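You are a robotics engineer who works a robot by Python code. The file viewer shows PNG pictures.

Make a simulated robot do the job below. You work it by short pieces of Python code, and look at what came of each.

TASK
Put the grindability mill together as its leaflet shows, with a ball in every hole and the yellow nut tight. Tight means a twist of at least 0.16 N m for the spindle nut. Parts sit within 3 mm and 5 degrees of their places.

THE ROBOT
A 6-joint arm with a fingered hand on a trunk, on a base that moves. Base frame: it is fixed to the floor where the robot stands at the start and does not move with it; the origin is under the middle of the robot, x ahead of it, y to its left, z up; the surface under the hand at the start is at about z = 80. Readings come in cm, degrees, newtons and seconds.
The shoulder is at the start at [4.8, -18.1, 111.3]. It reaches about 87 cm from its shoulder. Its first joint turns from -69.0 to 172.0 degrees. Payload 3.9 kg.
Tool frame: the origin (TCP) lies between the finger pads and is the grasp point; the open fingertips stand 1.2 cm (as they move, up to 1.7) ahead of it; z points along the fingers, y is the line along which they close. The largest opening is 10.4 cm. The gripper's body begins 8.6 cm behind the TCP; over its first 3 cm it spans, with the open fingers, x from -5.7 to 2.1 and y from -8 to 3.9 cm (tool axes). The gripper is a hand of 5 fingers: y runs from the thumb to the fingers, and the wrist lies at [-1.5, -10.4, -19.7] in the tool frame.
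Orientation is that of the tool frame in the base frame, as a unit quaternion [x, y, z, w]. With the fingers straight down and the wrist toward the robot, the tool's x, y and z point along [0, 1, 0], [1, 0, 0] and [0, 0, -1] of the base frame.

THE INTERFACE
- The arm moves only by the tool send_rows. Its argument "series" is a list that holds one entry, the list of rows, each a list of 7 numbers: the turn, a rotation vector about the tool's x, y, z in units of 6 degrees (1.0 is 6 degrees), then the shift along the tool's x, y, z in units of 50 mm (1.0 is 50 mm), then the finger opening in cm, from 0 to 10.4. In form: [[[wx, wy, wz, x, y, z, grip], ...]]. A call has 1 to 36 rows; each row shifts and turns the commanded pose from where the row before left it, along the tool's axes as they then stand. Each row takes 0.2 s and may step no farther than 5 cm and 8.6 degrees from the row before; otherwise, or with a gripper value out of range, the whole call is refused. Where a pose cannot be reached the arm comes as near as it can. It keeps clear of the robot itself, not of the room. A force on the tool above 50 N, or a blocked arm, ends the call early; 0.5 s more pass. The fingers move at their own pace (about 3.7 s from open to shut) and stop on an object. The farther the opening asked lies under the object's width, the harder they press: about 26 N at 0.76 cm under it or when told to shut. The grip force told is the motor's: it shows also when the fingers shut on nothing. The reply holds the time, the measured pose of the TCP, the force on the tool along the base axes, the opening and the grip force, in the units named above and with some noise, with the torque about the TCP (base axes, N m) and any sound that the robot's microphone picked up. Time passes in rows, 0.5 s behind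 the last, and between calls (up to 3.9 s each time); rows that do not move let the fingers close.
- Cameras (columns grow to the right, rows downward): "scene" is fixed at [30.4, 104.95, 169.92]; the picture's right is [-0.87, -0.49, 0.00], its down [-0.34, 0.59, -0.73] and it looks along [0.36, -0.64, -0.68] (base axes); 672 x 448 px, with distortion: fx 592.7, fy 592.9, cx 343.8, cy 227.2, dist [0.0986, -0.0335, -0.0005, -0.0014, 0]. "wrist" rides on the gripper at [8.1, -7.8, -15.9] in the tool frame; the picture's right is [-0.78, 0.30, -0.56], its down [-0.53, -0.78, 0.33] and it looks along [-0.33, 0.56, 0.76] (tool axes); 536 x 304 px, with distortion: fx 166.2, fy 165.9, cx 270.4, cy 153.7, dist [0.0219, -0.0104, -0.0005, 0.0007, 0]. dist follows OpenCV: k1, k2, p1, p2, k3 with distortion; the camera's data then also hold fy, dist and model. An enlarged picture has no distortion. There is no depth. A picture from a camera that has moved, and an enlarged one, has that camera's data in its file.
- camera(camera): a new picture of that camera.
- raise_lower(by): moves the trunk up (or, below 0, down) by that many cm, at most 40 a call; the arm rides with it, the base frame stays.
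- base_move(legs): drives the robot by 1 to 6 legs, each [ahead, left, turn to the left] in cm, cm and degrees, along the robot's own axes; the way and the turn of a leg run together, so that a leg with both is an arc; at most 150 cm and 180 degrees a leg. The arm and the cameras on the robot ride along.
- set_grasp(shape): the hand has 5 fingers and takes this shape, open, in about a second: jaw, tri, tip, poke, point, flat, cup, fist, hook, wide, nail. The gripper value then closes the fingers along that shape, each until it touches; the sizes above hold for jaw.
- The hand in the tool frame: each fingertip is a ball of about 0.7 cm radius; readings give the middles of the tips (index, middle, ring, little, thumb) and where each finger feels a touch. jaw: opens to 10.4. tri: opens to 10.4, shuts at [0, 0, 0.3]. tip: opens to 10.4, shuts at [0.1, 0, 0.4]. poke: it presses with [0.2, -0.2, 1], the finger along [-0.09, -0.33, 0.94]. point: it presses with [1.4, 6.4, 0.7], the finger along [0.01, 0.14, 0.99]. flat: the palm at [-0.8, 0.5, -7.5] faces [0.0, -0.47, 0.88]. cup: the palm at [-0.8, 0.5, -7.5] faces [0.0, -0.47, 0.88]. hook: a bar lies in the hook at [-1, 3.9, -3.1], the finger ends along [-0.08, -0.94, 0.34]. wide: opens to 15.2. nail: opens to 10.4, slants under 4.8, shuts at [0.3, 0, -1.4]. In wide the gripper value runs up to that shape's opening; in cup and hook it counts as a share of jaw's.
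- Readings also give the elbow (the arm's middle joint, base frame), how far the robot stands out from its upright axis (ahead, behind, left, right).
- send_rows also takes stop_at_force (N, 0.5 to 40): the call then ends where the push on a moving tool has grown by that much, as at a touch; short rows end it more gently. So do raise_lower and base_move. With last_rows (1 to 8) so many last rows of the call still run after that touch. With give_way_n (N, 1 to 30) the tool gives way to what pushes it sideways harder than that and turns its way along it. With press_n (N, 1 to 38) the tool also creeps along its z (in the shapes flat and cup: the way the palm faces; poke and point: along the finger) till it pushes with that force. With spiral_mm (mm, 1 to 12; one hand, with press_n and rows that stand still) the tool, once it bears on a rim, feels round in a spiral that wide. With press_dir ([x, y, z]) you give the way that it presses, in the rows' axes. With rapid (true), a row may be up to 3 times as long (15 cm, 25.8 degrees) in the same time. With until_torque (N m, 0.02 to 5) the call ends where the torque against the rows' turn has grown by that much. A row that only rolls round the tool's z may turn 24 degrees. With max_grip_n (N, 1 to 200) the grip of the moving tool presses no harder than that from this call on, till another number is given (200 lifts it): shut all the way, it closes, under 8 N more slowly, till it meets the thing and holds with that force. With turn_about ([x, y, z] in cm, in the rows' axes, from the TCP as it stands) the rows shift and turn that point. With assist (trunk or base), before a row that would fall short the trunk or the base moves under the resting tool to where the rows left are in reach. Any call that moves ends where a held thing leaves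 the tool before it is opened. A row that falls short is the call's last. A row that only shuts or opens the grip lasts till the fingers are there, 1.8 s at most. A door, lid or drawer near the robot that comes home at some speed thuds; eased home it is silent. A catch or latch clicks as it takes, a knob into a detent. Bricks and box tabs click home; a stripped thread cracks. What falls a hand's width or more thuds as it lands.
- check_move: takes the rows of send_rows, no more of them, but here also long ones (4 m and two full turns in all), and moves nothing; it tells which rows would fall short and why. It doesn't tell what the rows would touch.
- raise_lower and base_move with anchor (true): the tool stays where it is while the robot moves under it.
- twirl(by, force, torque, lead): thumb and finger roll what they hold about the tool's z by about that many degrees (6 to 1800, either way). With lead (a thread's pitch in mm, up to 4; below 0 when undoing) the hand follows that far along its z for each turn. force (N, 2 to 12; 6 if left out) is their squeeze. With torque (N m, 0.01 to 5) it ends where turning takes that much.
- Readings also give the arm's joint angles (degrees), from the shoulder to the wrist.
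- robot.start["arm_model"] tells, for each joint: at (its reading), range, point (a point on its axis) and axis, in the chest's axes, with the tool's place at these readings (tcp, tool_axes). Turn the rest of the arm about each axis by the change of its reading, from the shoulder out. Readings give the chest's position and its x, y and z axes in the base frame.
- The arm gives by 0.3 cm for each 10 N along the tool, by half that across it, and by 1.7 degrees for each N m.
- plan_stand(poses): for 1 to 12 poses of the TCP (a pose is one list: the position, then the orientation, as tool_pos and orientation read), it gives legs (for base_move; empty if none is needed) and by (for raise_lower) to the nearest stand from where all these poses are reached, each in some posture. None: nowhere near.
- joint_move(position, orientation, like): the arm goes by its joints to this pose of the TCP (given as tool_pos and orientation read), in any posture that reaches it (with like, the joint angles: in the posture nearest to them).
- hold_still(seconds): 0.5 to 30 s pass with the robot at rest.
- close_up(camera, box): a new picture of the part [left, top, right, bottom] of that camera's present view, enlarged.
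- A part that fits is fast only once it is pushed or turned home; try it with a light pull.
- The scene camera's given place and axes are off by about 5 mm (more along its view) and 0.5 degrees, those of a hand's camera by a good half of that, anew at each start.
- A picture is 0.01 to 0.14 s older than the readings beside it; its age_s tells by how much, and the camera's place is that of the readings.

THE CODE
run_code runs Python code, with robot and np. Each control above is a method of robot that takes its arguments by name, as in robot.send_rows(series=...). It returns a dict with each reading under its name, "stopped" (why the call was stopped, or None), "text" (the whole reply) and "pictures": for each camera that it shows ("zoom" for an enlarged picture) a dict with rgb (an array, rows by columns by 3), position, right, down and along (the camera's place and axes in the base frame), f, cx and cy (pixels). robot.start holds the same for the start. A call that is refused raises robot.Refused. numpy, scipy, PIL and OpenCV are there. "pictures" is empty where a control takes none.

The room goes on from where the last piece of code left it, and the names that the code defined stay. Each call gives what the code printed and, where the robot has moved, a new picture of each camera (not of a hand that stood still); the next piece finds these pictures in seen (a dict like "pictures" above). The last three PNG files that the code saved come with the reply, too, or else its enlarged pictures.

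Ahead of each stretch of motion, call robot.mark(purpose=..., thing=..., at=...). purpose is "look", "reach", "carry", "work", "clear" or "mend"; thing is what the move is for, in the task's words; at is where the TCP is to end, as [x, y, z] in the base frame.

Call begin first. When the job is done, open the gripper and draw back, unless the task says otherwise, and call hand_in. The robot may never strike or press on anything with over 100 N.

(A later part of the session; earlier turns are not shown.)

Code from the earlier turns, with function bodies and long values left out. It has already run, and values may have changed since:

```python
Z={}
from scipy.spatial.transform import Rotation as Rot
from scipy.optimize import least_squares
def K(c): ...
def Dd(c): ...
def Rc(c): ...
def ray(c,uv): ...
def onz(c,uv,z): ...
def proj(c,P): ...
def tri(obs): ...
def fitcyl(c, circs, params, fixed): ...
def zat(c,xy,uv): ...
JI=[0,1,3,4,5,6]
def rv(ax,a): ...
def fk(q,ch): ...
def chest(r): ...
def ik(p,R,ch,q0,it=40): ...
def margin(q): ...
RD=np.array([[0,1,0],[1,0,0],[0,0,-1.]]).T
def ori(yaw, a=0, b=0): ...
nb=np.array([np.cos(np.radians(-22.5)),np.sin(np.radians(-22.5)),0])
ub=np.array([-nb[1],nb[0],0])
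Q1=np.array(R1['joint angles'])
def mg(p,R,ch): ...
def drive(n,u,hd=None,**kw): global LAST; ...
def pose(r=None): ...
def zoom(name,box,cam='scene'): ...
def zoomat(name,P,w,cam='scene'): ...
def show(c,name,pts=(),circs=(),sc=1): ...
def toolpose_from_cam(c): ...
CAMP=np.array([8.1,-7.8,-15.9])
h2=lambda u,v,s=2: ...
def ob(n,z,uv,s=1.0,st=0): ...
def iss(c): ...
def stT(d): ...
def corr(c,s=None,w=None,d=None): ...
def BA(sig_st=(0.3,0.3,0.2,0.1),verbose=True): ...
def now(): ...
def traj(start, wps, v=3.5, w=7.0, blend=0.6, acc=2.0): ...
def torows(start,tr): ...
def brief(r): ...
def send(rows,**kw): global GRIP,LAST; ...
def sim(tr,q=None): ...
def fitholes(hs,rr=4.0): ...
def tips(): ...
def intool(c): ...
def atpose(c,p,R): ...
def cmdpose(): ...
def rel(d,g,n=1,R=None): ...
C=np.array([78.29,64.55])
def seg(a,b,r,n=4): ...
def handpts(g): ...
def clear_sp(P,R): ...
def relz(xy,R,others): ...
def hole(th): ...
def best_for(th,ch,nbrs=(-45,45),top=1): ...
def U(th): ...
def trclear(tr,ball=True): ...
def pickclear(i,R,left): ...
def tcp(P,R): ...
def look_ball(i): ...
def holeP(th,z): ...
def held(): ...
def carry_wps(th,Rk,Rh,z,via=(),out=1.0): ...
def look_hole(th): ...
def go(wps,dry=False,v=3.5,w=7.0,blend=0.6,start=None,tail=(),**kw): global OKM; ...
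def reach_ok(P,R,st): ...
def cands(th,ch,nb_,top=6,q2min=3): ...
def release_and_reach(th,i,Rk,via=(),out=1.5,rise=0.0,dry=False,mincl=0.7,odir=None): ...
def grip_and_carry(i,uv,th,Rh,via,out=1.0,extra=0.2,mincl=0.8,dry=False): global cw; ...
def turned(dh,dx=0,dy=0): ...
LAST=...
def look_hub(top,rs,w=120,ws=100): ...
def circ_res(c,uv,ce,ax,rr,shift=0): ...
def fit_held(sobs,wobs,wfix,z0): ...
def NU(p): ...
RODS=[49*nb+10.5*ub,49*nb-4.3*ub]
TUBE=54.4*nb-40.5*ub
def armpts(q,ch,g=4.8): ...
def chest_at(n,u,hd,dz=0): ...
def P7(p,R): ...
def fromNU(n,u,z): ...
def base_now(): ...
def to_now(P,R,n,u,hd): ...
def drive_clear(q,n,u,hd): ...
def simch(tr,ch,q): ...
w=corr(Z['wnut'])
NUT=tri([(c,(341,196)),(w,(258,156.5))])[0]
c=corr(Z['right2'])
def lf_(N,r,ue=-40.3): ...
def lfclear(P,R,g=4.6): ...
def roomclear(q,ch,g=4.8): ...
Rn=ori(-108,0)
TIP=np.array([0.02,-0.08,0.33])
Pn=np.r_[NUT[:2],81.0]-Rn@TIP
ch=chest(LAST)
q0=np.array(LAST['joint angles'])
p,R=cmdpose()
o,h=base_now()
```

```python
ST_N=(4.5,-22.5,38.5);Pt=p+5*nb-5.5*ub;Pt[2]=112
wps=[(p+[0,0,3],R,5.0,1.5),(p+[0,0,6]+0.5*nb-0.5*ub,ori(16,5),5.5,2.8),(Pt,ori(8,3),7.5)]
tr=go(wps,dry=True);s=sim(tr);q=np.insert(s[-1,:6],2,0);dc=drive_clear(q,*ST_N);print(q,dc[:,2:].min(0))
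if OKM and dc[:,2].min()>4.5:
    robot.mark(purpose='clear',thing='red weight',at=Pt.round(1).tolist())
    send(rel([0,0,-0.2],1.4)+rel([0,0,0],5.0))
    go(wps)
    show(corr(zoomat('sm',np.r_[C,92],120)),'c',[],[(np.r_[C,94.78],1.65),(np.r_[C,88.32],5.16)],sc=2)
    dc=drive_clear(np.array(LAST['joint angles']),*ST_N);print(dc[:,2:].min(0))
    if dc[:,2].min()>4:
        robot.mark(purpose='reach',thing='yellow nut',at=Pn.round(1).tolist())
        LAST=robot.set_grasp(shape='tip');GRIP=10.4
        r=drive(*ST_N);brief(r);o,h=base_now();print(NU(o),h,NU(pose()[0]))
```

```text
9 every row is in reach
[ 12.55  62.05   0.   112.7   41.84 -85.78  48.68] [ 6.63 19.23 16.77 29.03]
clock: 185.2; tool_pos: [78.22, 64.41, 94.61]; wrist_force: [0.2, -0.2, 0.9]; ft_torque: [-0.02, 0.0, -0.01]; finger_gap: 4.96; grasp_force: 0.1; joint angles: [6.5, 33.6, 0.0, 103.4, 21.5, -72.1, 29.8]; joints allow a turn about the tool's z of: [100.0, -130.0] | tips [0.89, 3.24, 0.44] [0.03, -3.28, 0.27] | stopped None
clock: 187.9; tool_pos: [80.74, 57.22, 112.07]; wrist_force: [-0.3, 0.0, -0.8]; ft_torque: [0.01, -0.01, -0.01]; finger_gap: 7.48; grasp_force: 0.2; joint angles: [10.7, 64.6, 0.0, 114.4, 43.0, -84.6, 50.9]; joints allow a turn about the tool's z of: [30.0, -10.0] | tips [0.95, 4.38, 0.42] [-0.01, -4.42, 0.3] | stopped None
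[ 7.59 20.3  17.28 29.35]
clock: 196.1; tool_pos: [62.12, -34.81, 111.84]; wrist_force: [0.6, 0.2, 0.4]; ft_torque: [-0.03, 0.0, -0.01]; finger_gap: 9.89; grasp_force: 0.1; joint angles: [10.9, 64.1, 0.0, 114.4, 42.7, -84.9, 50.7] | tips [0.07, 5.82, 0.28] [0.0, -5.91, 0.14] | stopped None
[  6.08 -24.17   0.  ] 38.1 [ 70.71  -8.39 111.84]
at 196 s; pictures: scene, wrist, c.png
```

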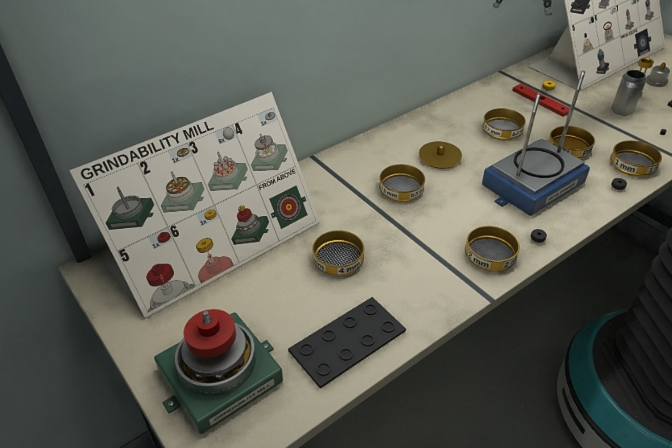

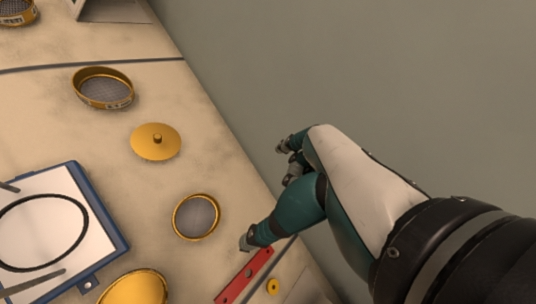

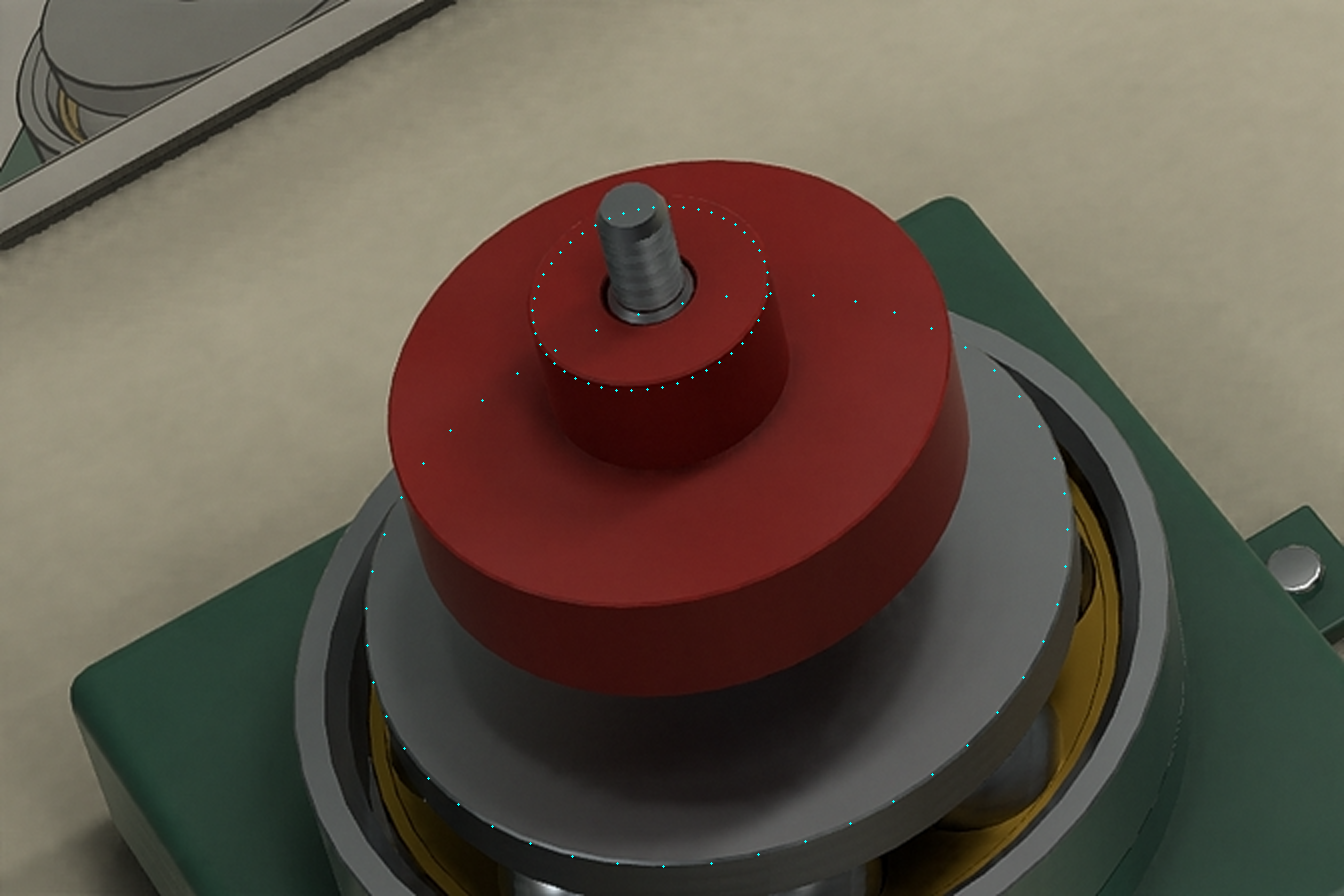

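```python
OFF=np.zeros(3);p,R=cmdpose()
cw=atpose(zoomat('wh',NUT,100,'wrist'),p,R);show(cw,'a',[NUT]+[fromNU(n,-40.3,80.1) for n in (70,74,78,82,86)],[(NUT,1.7)],sc=2)
wps=[(Pn+[0,0,8]+4.5*ub,ori(-100,0),5.2),(Pn+[0,0,4]+0.8*ub,Rn,5.0,2.0),(Pn+[0,0,2.0]+0.1*ub,Rn,5.0,1.2)]
tr=go(wps+[(Pn,Rn,5,1)],dry=True);s=simch(tr,chest(LAST),np.array(LAST['joint angles']));print(s)
```

```text
24 every row is in reach
[[   9.89   63.95  113.68   41.44  -84.58   52.27    0.01   30.32   18.84   19.78   14.67   27.59]
 [   6.34   65.22  114.32   38.98  -84.54   59.09    0.     29.68   18.76   20.15   14.81   27.93]
 [   3.01   65.74  114.61   35.96  -85.54   66.35    0.     29.39   18.84   20.23   14.8    26.64]
 [   0.85   64.9   114.36   32.7   -87.67   72.37    0.01   27.33   19.1    19.71   14.44   24.65]
 [  -0.27   62.98  113.55   29.28  -90.53   77.24    0.01   24.47   18.96   18.71   14.13   22.78]
 [  -0.73   60.54  112.24   25.88  -93.57   81.39    0.     21.43   18.87   17.5    13.88   21.05]
 [  -0.82   58.01  110.47   22.69  -96.46   85.19    0.     18.54   18.44   16.31   13.67   19.43]
 [  -0.68   55.61  108.28   19.86  -99.05   88.91    0.     15.95   17.75   15.25   13.5    17.88]
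 [  -0.38   53.45  105.72   17.47 -101.31   92.68    0.     13.69   17.25   14.34   13.37   16.4 ]
 [   0.07   51.55  102.81   15.56 -103.24   96.54    0.     11.76   16.95   13.59   13.29   14.99]
 [   0.67   49.91   99.54   14.15 -104.87  100.52    0.     10.13   16.89   12.99   13.26   13.64]
 [   1.43   48.51   95.94   13.21 -106.19  104.59    0.      8.81   17.09   12.5    13.27   12.34]
 [   2.37   47.3    91.97   12.71 -107.23  108.73    0.      7.77   17.58   12.1    12.6    11.1 ]
 [   3.53   46.27   87.61   12.58 -107.95  112.87    0.      7.05   18.34   11.8    11.03    9.42]
 [   4.95   45.37   82.8    12.75 -108.34  116.95    0.      6.66   19.38   11.57    9.51    7.81]
 [   6.53   44.62   77.65   13.15 -108.27  120.83    0.      6.73   20.23   11.42    8.09    6.3 ]
 [   7.29   44.26   73.33   13.87 -107.31  123.87    0.      7.69   21.12   11.36    7.13    4.93]
 [   7.12   44.16   70.09   14.73 -105.59  125.98    0.      9.41   21.92   11.33    6.61    3.66]
 [   7.11   43.91   66.83   15.26 -103.65  127.49    0.     11.35   22.65   10.78    6.22    2.68]
 [   7.38   43.31   63.99   14.92 -101.61  127.85    0.     13.39   23.02   10.23    6.05    2.17]
 [   7.87   42.46   61.52   13.97  -99.58  127.49    0.     15.42   23.09    9.72    6.04    1.99]
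 [   8.72   41.46   58.94   12.75  -97.69  127.04    0.     17.31   22.92    9.24    6.04    1.96]
 [   9.62   40.58   56.63   11.65  -96.11  126.66    0.     18.89   22.69    8.91    6.04    1.99]
 [   9.97   40.26   55.74   11.24  -95.48  126.52    0.01   19.52   22.6     8.8     6.04    1.95]]
at 196 s; pictures: scene, wrist, a.png
```

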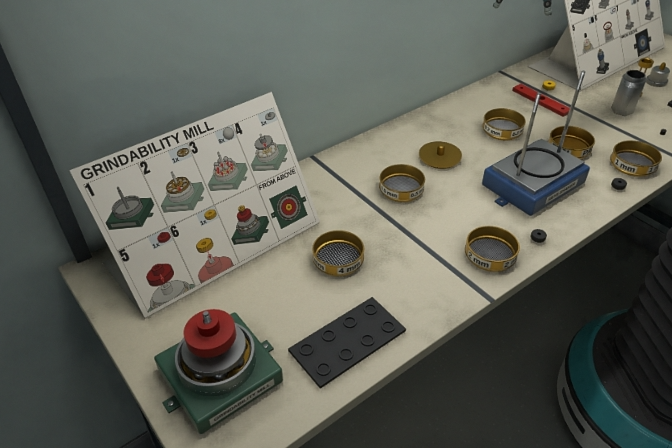

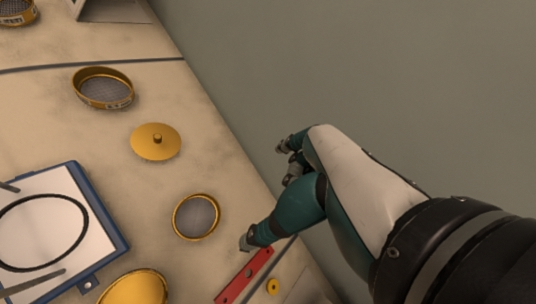

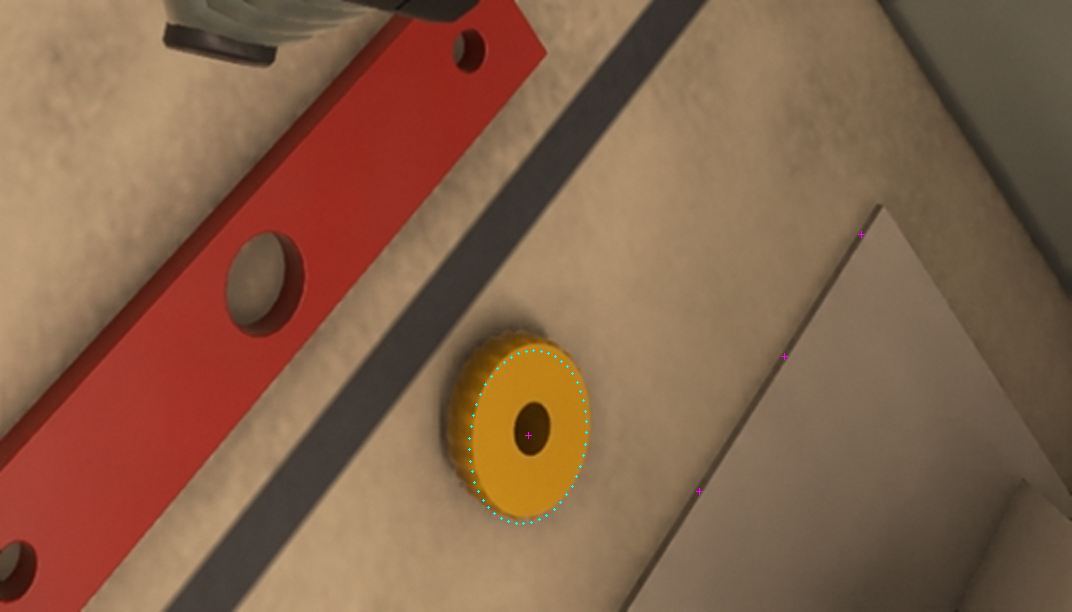

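```python
go(wps)
cw,cs=look_hub(NUT,[(0,.5),(0,1.7),(-1.15,1.8)],w=110,ws=70)
```

```text
clock: 201.3; tool_pos: [55.87, -60.8, 83.26]; wrist_force: [-0.1, 0.4, -0.1]; ft_torque: [0.0, -0.01, -0.01]; finger_gap: 5.01; grasp_force: 0.1; joint angles: [7.1, 43.0, 0.0, 62.4, 14.8, -99.9, 127.9]; joints allow a turn about the tool's z of: [30.0, -120.0] | tips [-0.03, 3.3, 0.36] [0.09, -3.33, 0.33] | stopped None
cmd [ 55.68 -60.63  83.28] cam [ 56.11 -60.64  83.18] read [ 55.87 -60.8   83.26] [[-0.03, 3.3, 0.36], [-0.83, -0.32, -4.76], [-2.55, -0.68, -5.46], [-3.62, -0.82, -6.23], [0.09, -3.33, 0.33]]
at 201 s; pictures: scene, wrist, a.png, b.png
```

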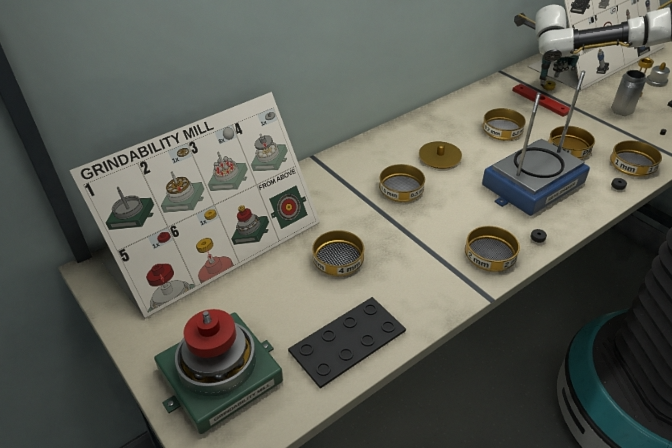

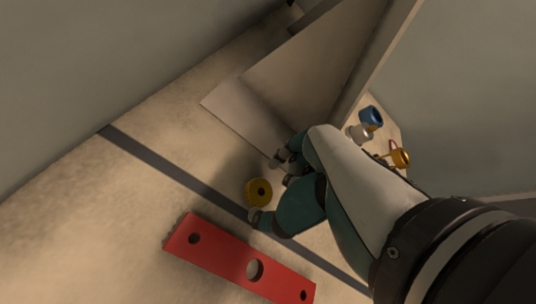

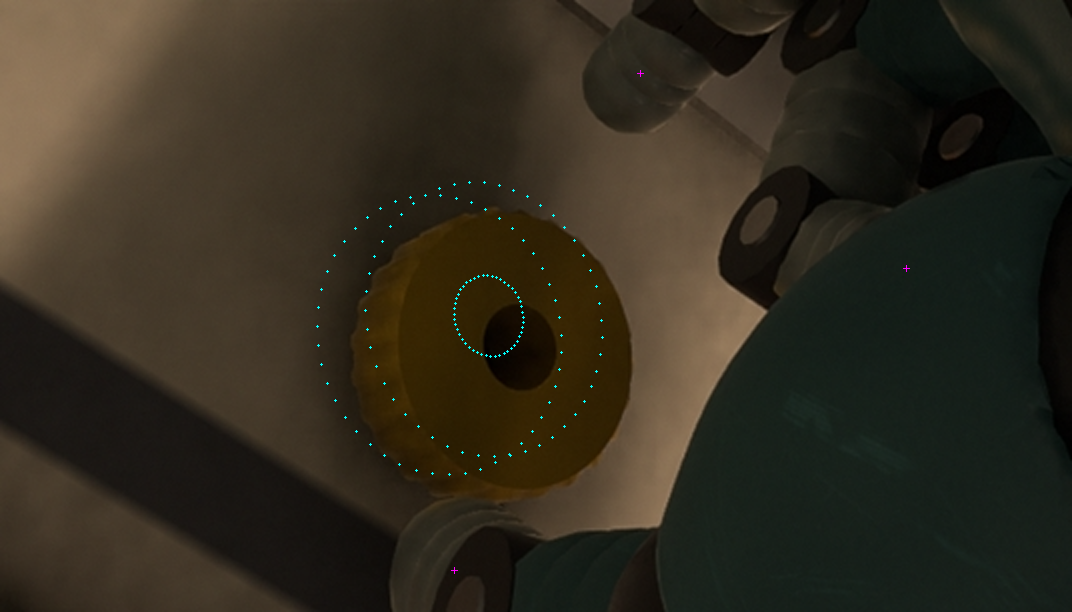

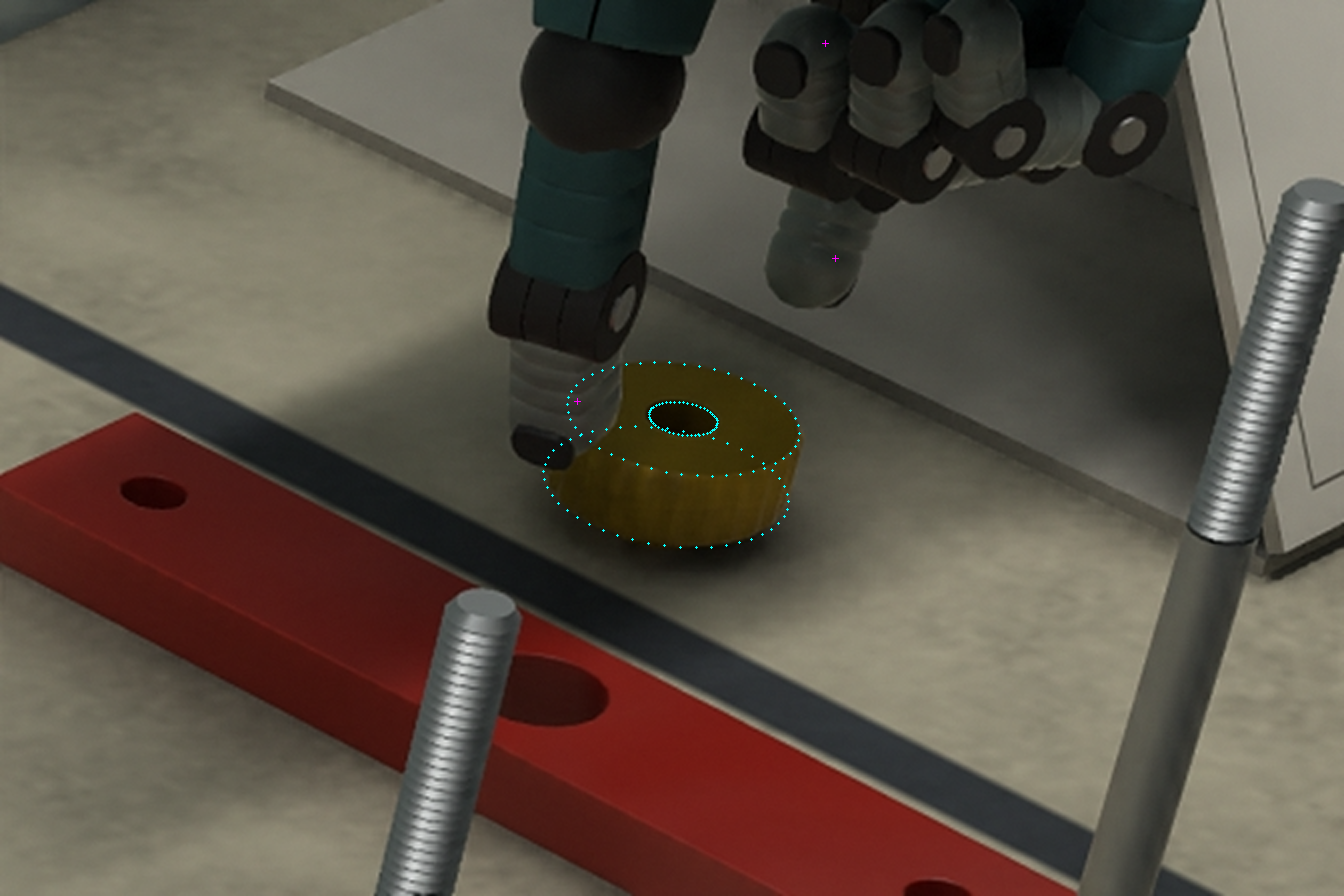

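```python
p,R=cmdpose();ft=p+np.array(LAST['fingertips'])@R.T
def f(x):
    d=x[:3];N=x[3:]
    return np.r_[(proj(cw,N-d)-h2(520,347))/1.0,(proj(cs,N)-h2(683,418.5))/.7,(proj(cs,ft[0]+d)-h2(812,262))/2,(proj(cs,ft[4]+d)-h2(564,405))/2,(d-[.25,-.08,-.04])/[.2,.2,.1],(N[2]-81.45)/.15]
s=least_squares(f,np.r_[0,0,0,NUT]);print(s.x,s.fun);B=s.x[3:]-s.x[:3]
TIP=np.array([0.04,-0.06,0.33]);tgt=B+[0,0,-0.42]-Rn@TIP;print(tgt-p)
go([(tgt+[0,0,1.1],Rn,5.0,0.9),(tgt,Rn,5.0,0.7)])
OFF=-s.x[:3];NUT=s.x[3:]
cw,cs=look_hub(NUT,[(0,.5),(0,1.7),(-1.15,1.8)],w=110,ws=70)
```

```text
[  0.24  -0.04  -0.13  55.68 -60.32  81.59] [ 0.13 -0.13 -0.13  0.2   1.52 -0.44 -1.11 -0.29 -0.04  0.18 -0.9   0.92]
[-0.3   0.31 -1.65]
clock: 202.5; tool_pos: [55.65, -60.23, 81.79]; wrist_force: [-0.5, -0.6, -0.2]; ft_torque: [0.0, -0.03, 0.01]; finger_gap: 5.01; grasp_force: 0.0; joint angles: [7.7, 40.9, 0.0, 60.4, 12.4, -98.1, 128.2]; joints allow a turn about the tool's z of: [30.0, -120.0] | tips [-0.03, 3.3, 0.36] [0.09, -3.33, 0.33] | stopped None
cmd [ 55.39 -60.34  81.69] cam [ 55.53 -60.24  81.75] read [ 55.65 -60.23  81.79] [[-0.03, 3.3, 0.36], [-0.83, -0.32, -4.76], [-2.55, -0.68, -5.46], [-3.62, -0.82, -6.23], [0.09, -3.33, 0.33]]
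at 203 s; pictures: scene, wrist, a.png, b.png
```

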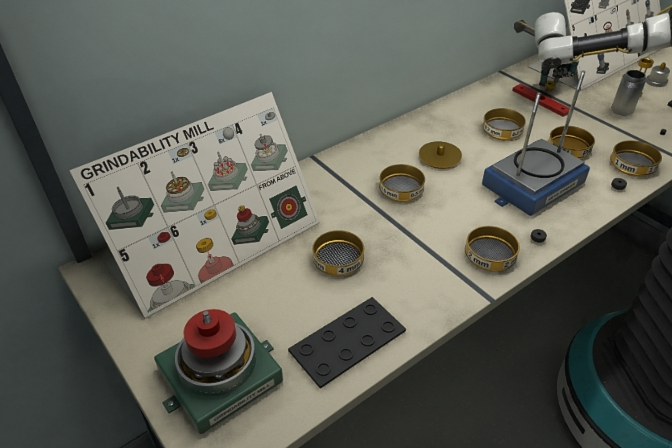

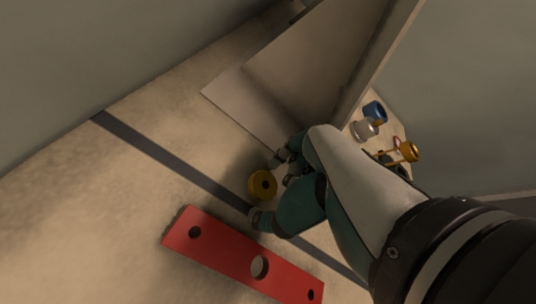

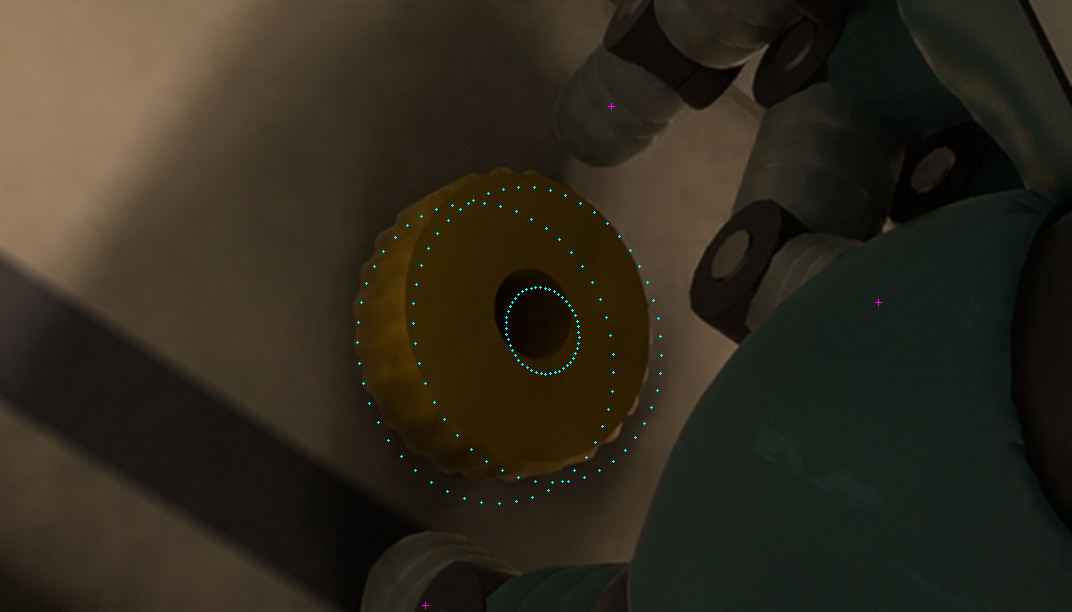

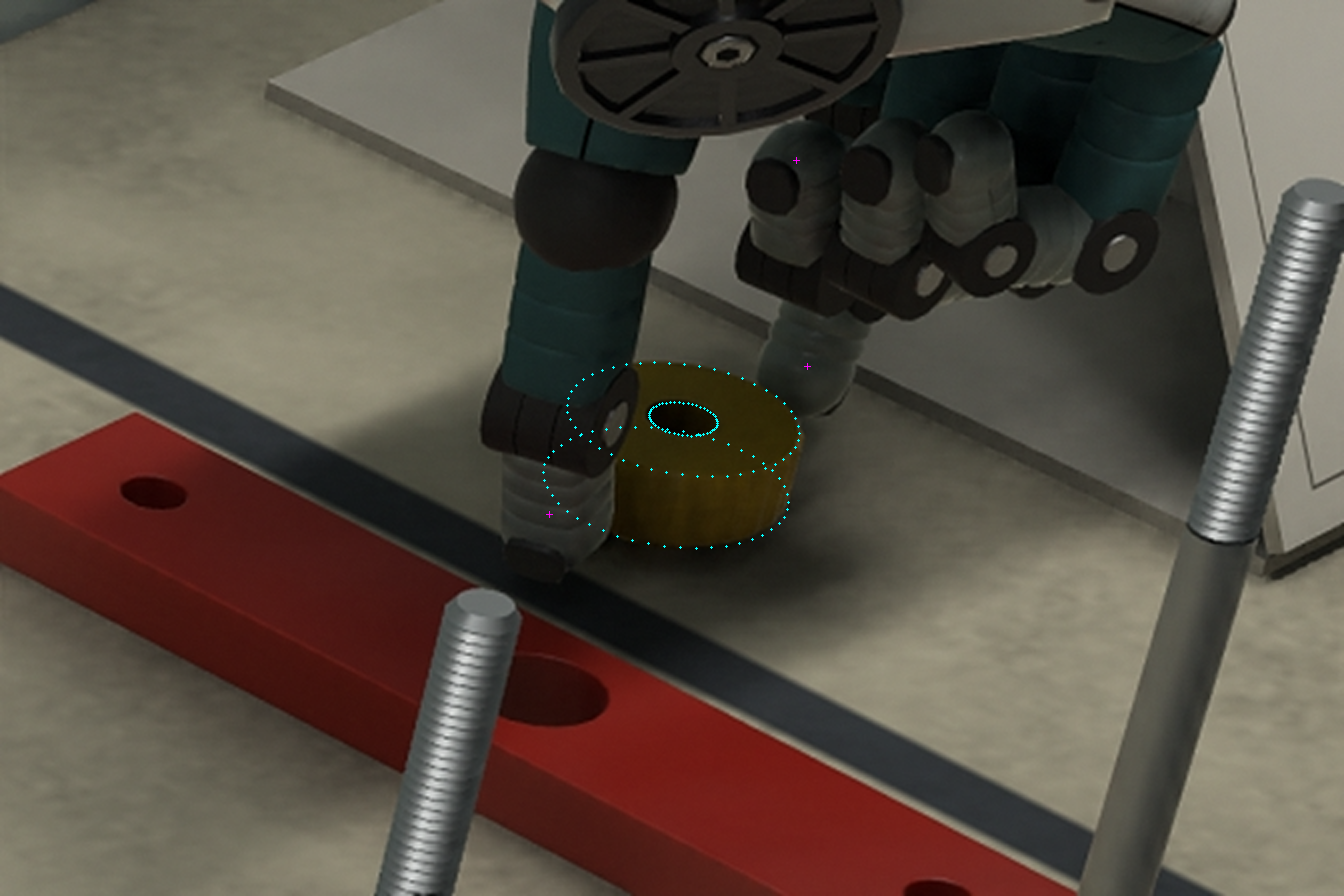

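```python
p,R=cmdpose();ft=p+np.array(LAST['fingertips'])@R.T
def f(x):
    d=x[:3];N=x[3:]
    return np.r_[(proj(cw,N-d)-h2(533,313))/1.0,(proj(cs,N)-h2(683,418.5))/.7,(proj(cs,ft[0]+d)-h2(805,372))/2,(proj(cs,ft[4]+d)-h2(557,519))/2,(d-[.2,.1,.08])/[.2,.2,.1],(N[2]-81.5)/.15]
s=least_squares(f,np.r_[0,0,0,NUT]);print(s.x,s.fun);B=s.x[3:]-s.x[:3];d=B+[0,0,-0.45]-Rn@TIP-p;print(d,R.T@(B-p))
d[2]=max(d[2],-0.25)
send(rel(d,4.6)+rel([0,0,0],2.6,3),max_grip_n=8)
if 2.9<LAST['finger_gap']<3.8 and LAST['grasp_force']>4:
    robot.mark(purpose='carry',thing='yellow nut',at=[78.15,64.65,98.2])
    p,R=cmdpose();go([(p+[0,0,1.2],Rn,2.6,0.8),(p+[0,0,3.5]+0.8*ub,Rn,2.6,1.5)])
p,R=cmdpose();OFF=np.zeros(3)
cw,cs=look_hub(p+R@(TIP+[0,0,-.45]),[(0,.5),(0,1.7),(-1.15,1.8)],w=110,ws=70)
```

```text
[  0.14   0.21  -0.04  55.67 -60.26  81.62] [ 0.18 -0.15 -0.17  0.21  1.51 -0.66 -1.   -0.35 -0.32  0.54 -1.16  0.78]
[ 0.09 -0.18 -0.16] [0.18 0.08 0.04]
clock: 204.2; tool_pos: [55.73, -60.46, 81.68]; wrist_force: [-0.1, -0.4, 0.0]; mean force: [-0.08, 0.04, 0.05]; ft_torque: [0.02, -0.05, 0.05]; finger_gap: 3.34; grasp_force: 7.9; touch: [[0.13, 1.75, 0.38], -, -, -, [-0.05, -1.77, 0.12]]; joint angles: [8.0, 40.8, 0.0, 59.4, 12.1, -97.5, 127.9]; joints allow a turn about the tool's z of: [30.0, -120.0] | tips [0.0, 2.22, 0.38] [-0.02, -2.52, 0.26] | stopped None
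clock: 205.5; tool_pos: [55.85, -59.79, 84.97]; wrist_force: [0.0, 0.2, 0.2]; ft_torque: [0.0, -0.02, -0.03]; finger_gap: 3.33; grasp_force: 7.8; touch: [[0.01, 1.78, 0.34], -, -, -, [0.03, -1.86, 0.16]]; joint angles: [6.0, 43.8, 0.0, 67.5, 15.7, -103.8, 129.5]; joints allow a turn about the tool's z of: [40.0, -80.0] | tips [0.0, 2.22, 0.38] [-0.02, -2.52, 0.26] | stopped None
cmd [ 55.75 -59.81  85.  ] cam [ 55.97 -59.69  84.99] read [ 55.85 -59.79  84.97] [[0.0, 2.22, 0.38], [-0.81, -0.18, -5.9], [-2.49, -0.41, -6.63], [-3.68, -0.54, -7.02], [-0.02, -2.52, 0.26]]
at 206 s; pictures: scene, wrist, a.png, b.png
```

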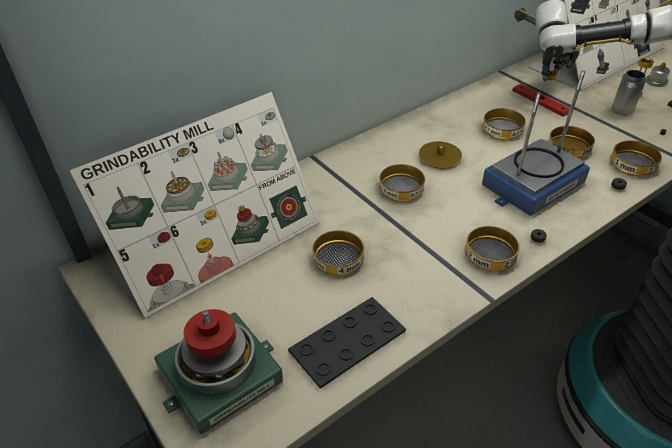

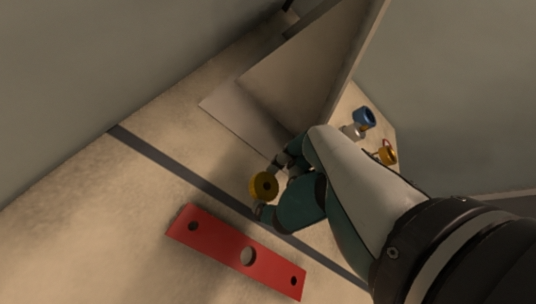

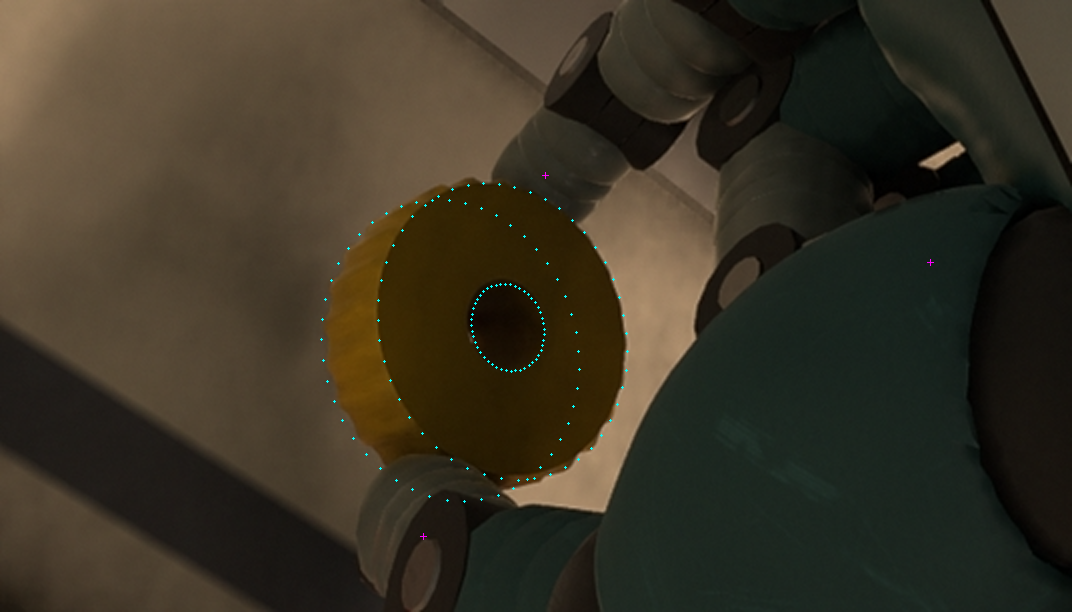

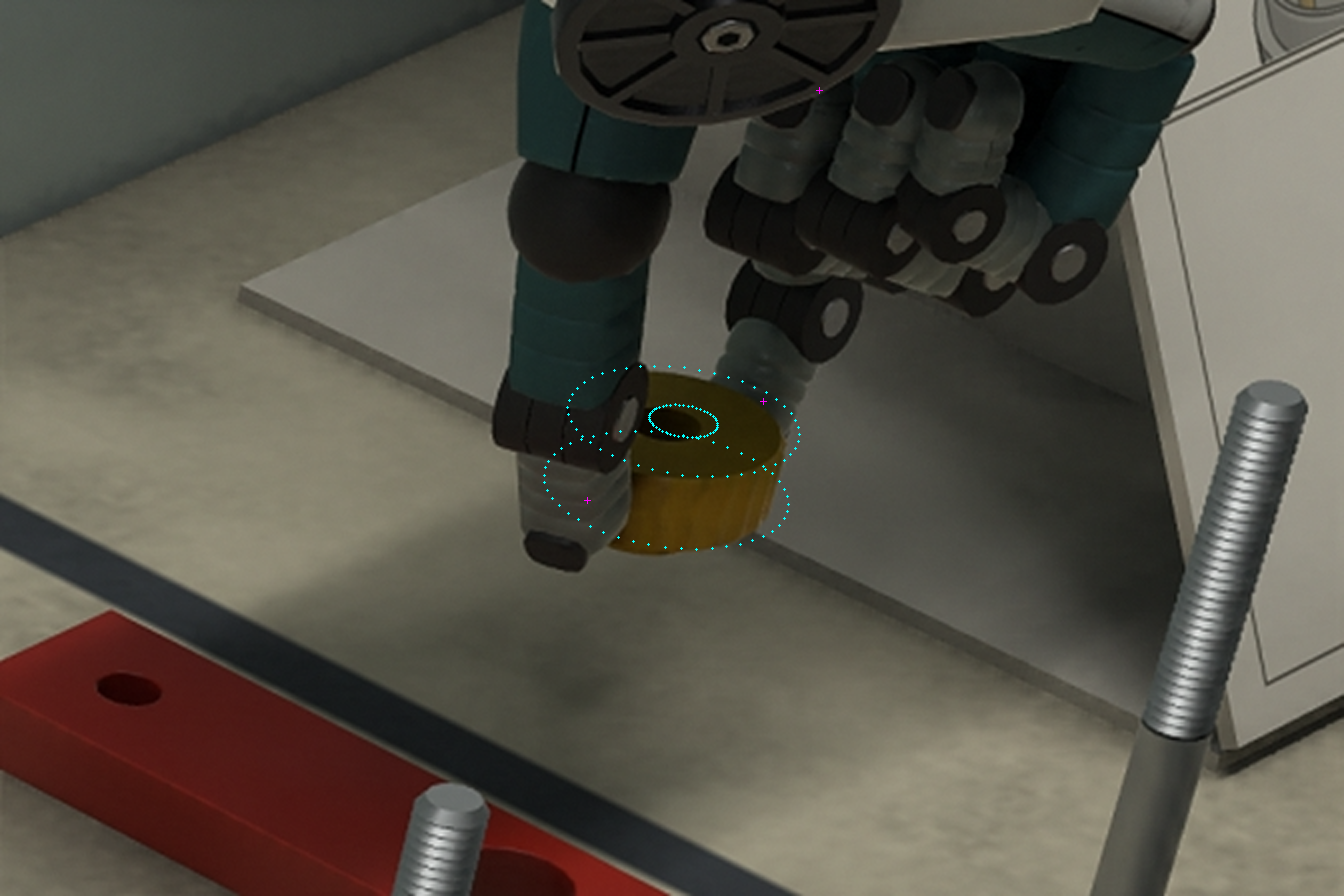

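```python
p,R=cmdpose();ST_M=(-11.5,68,38.1)
wps=[(p+[0,0,4.5]+4*ub,ori(-98,0),2.6,2.2),(fromNU(70.7,-8.0,112),ori(10,0),2.6,3)]
tr=go(wps,dry=True);s=simch(tr,chest(LAST),np.array(LAST['joint angles']));q=np.insert(s[-1,:6],2,0);dc=drive_clear(q,*ST_M);print(q,s[:,1].max(),s[:,7].min(),s[:,8:].min(0),dc[:,2:].min(0))
if OKM and s[:,8:].min()>1.5 and dc[:,2].min()>4.5 and s[:,1].max()<70:
    go(wps);dc=drive_clear(np.array(LAST['joint angles']),*ST_M);print(dc[:,2:].min(0))
    if dc[:,2].min()>4 and LAST['finger_gap']>3:
        r=drive(*ST_M);brief(r);o,h=base_now();print(NU(o),h)
```

```text
20 every row is in reach
[ 16.01  57.62   0.   112.3   38.42 -90.35  42.24] 59.660286096171966 6.493931786082513 [16.42 10.49  6.56  2.65] [ 4.88 17.44 15.36 27.26]
clock: 210.0; tool_pos: [62.44, -34.52, 112.31]; wrist_force: [-0.6, 0.9, 0.1]; ft_torque: [0.01, -0.01, -0.01]; finger_gap: 3.33; grasp_force: 7.5; touch: [[0.07, 1.79, 0.43], -, -, -, [0.0, -1.81, 0.16]]; joint angles: [14.2, 60.6, 0.0, 113.8, 40.5, -88.5, 44.5]; joints allow a turn about the tool's z of: [40.0, -100.0] | tips [0.0, 2.22, 0.38] [-0.02, -2.52, 0.26] | stopped None
[ 5.84 18.62 15.66 27.54]
clock: 215.6; tool_pos: [81.56, 56.99, 112.16]; wrist_force: [-0.2, 0.1, -0.5]; ft_torque: [0.0, -0.01, 0.01]; finger_gap: 3.33; grasp_force: 8.1; touch: [[0.13, 1.81, 0.35], -, -, -, [-0.02, -1.86, 0.19]]; joint angles: [14.1, 60.6, 0.0, 113.9, 40.4, -88.5, 44.7] | tips [0.0, 2.22, 0.38] [-0.02, -2.52, 0.26] | stopped None
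[-11.23  68.45   0.  ] 37.3
at 216 s; pictures: scene, wrist
```

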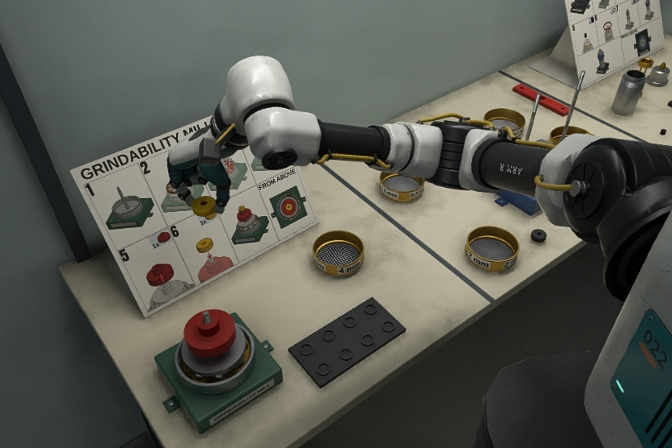

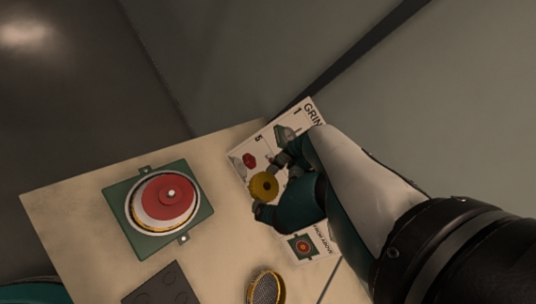

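```python
OFF=np.array([-0.15,0.1,0.0]);NT=np.array([0.06,-0.04,-0.12]);Rp=ori(28,0)
tgt=np.r_[C,99.4]+OFF-Rp@NT
go([(tgt+[0,0,3],Rp,2.6,2.6),(tgt,Rp,2.6,1.2)],blend=0.7)
p,R=cmdpose();print(p,now()[0],pose()[0],np.degrees(Rot.from_matrix(R@Rp.T).as_rotvec()))
top=np.r_[C,99.4];cc=[(top,.5),(top,1.7),(top-[0,0,1.15],1.8),(np.r_[C,94.9],1.67),(np.r_[C,94.83],.5),(np.r_[C,92.9],4.03)]
cw=atpose(zoomat('wh',np.r_[C,97.5],120,'wrist'),p,R);show(cw,'a',[],[(a+OFF,b) for a,b in cc],sc=2)
cs=corr(zoomat('sh',np.r_[C,97.5],80));show(cs,'b',[],cc,sc=2)
```

```text
clock: 217.9; tool_pos: [78.22, 64.72, 99.53]; wrist_force: [-0.5, -0.2, -0.1]; ft_torque: [-0.02, 0.02, 0.03]; finger_gap: 3.33; grasp_force: 8.0; touch: [[0.05, 1.76, 0.41], -, -, -, [-0.06, -1.82, 0.21]]; joint angles: [10.0, 35.9, 0.0, 109.4, 26.2, -80.6, 20.0]; joints allow a turn about the tool's z of: [90.0, -100.0] | tips [0.0, 2.22, 0.38] [-0.02, -2.52, 0.26] | stopped None
[78.27 64.63 99.3 ] [78.32 64.66 99.23] [78.22 64.72 99.53] [-0.1  -0.07 -0.23]
at 218 s; pictures: scene, wrist, a.png, b.png
```

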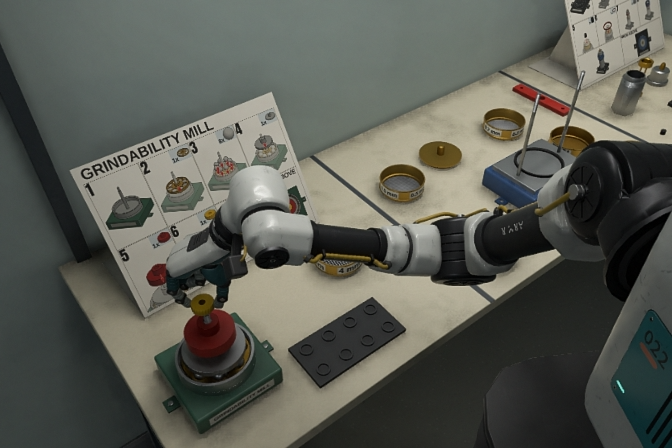

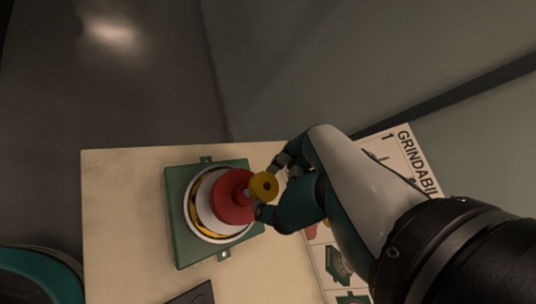

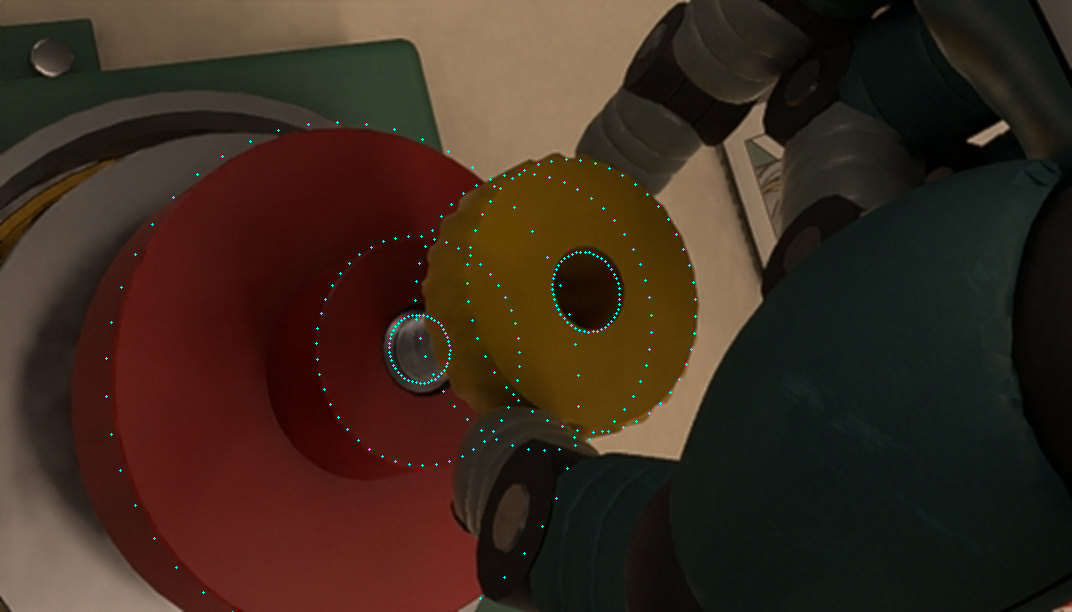

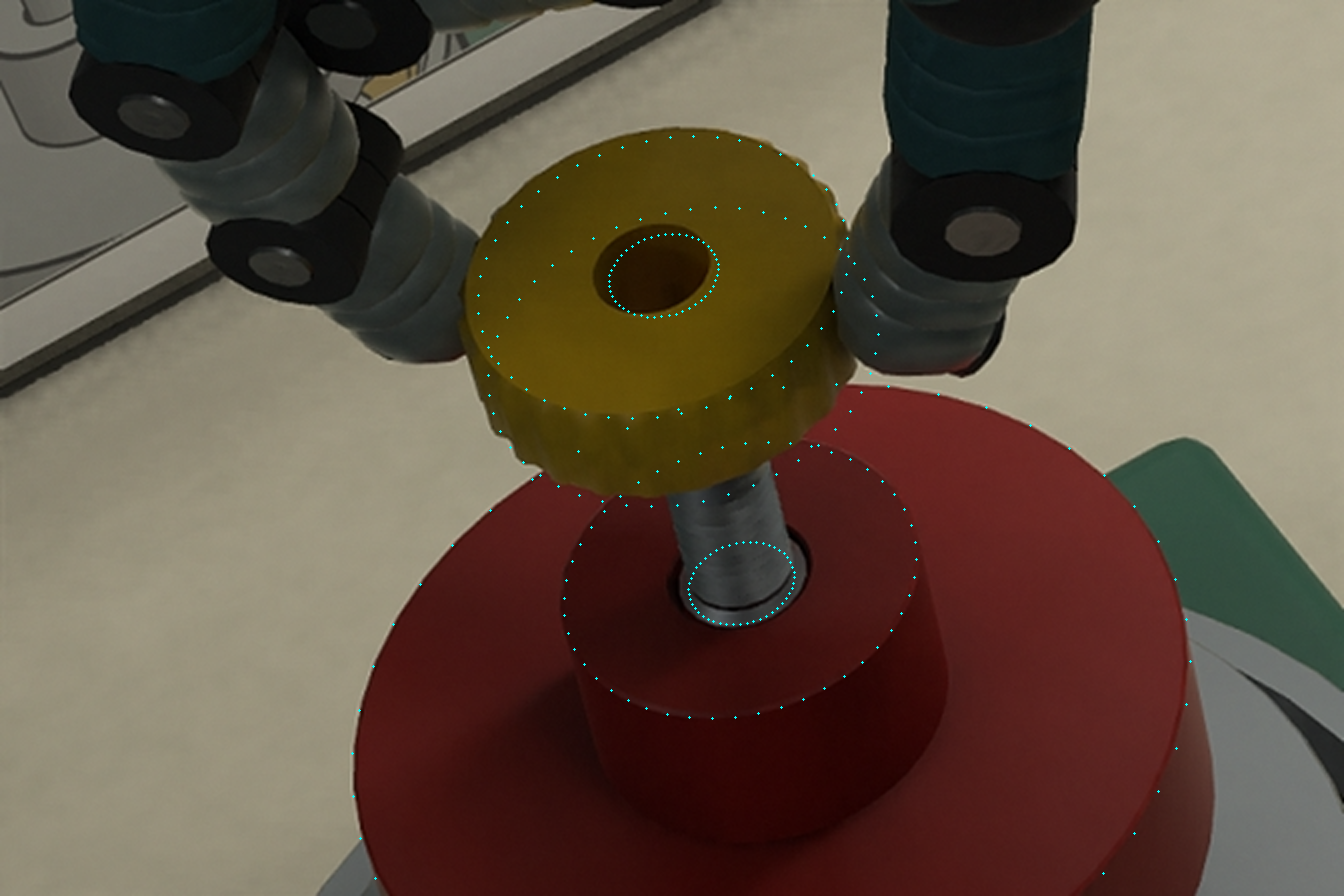

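```python
def f(x):
    d=x[:3];N=x[3:6];Hh=np.r_[C+x[7:9],x[6]]
    return np.r_[(proj(cw,N-d)-h2(588,290))/.7,(proj(cs,N)-h2(651.5,269))/.7,(proj(cw,Hh-d)-h2(424,351))/1,(proj(cs,Hh)-h2(739,578))/1,(d-[.15,-.05,.05])/[.2,.2,.12],(x[6]-94.9)/.1,x[7:9]/.02,((N-d-p)[2]-0.12)/.12]
s=least_squares(f,np.r_[0,0,0,C,99.4,94.9,0,0]);print(s.x,s.fun);e=C-s.x[3:5];print(e)
rows=rel(np.r_[e,-0.4],2.6,2)+rel([0,0,-1.4],2.6,10)
r=send(rows,stop_at_force=2.5)
def look_nut():
    p,R=cmdpose();print(p,now()[0],pose()[0],'yaw/tilt',np.degrees(Rot.from_matrix(R@RD.T).as_rotvec()))
    top=np.r_[C,p[2]+0.15];cc=[(top,.5),(top,1.7),(np.r_[C,94.9],1.67)]
    cw=atpose(zoomat('wh',np.r_[C,97],120,'wrist'),p,R);show(cw,'a',[],[(a+OFF,b) for a,b in cc],sc=2)
    cs=corr(zoomat('sh',np.r_[C,97],80));show(cs,'b',[],cc,sc=2);return cw,cs
cw,cs=look_nut()
```

```text
[ 0.14 -0.02  0.13 78.32 64.63 99.55 94.92  0.01  0.01] [ 0.67 -0.5   0.47  0.4  -1.05  0.77 -0.2  -0.5  -0.03  0.16  0.68  0.21  0.44  0.27 -0.01]
[-0.03 -0.08]
clock: 220.6; tool_pos: [78.13, 64.7, 97.51]; wrist_force: [-0.3, -0.4, 0.2]; ft_torque: [0.01, -0.01, 0.0]; finger_gap: 3.31; grasp_force: 8.4; touch: [[0.18, 1.84, 0.39], -, -, -, [0.01, -1.77, 0.2]]; joint angles: [8.6, 34.5, 0.0, 108.0, 24.8, -78.2, 19.2]; joints allow a turn about the tool's z of: [100.0, -100.0] | tips [0.0, 2.22, 0.38] [-0.02, -2.52, 0.26] | stopped None
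[78.23 64.57 97.5 ] [78.13 64.58 97.62] [78.13 64.7  97.51] yaw/tilt [-0.06 -0.05 27.72]
at 221 s; pictures: scene, wrist, a.png, b.png
```

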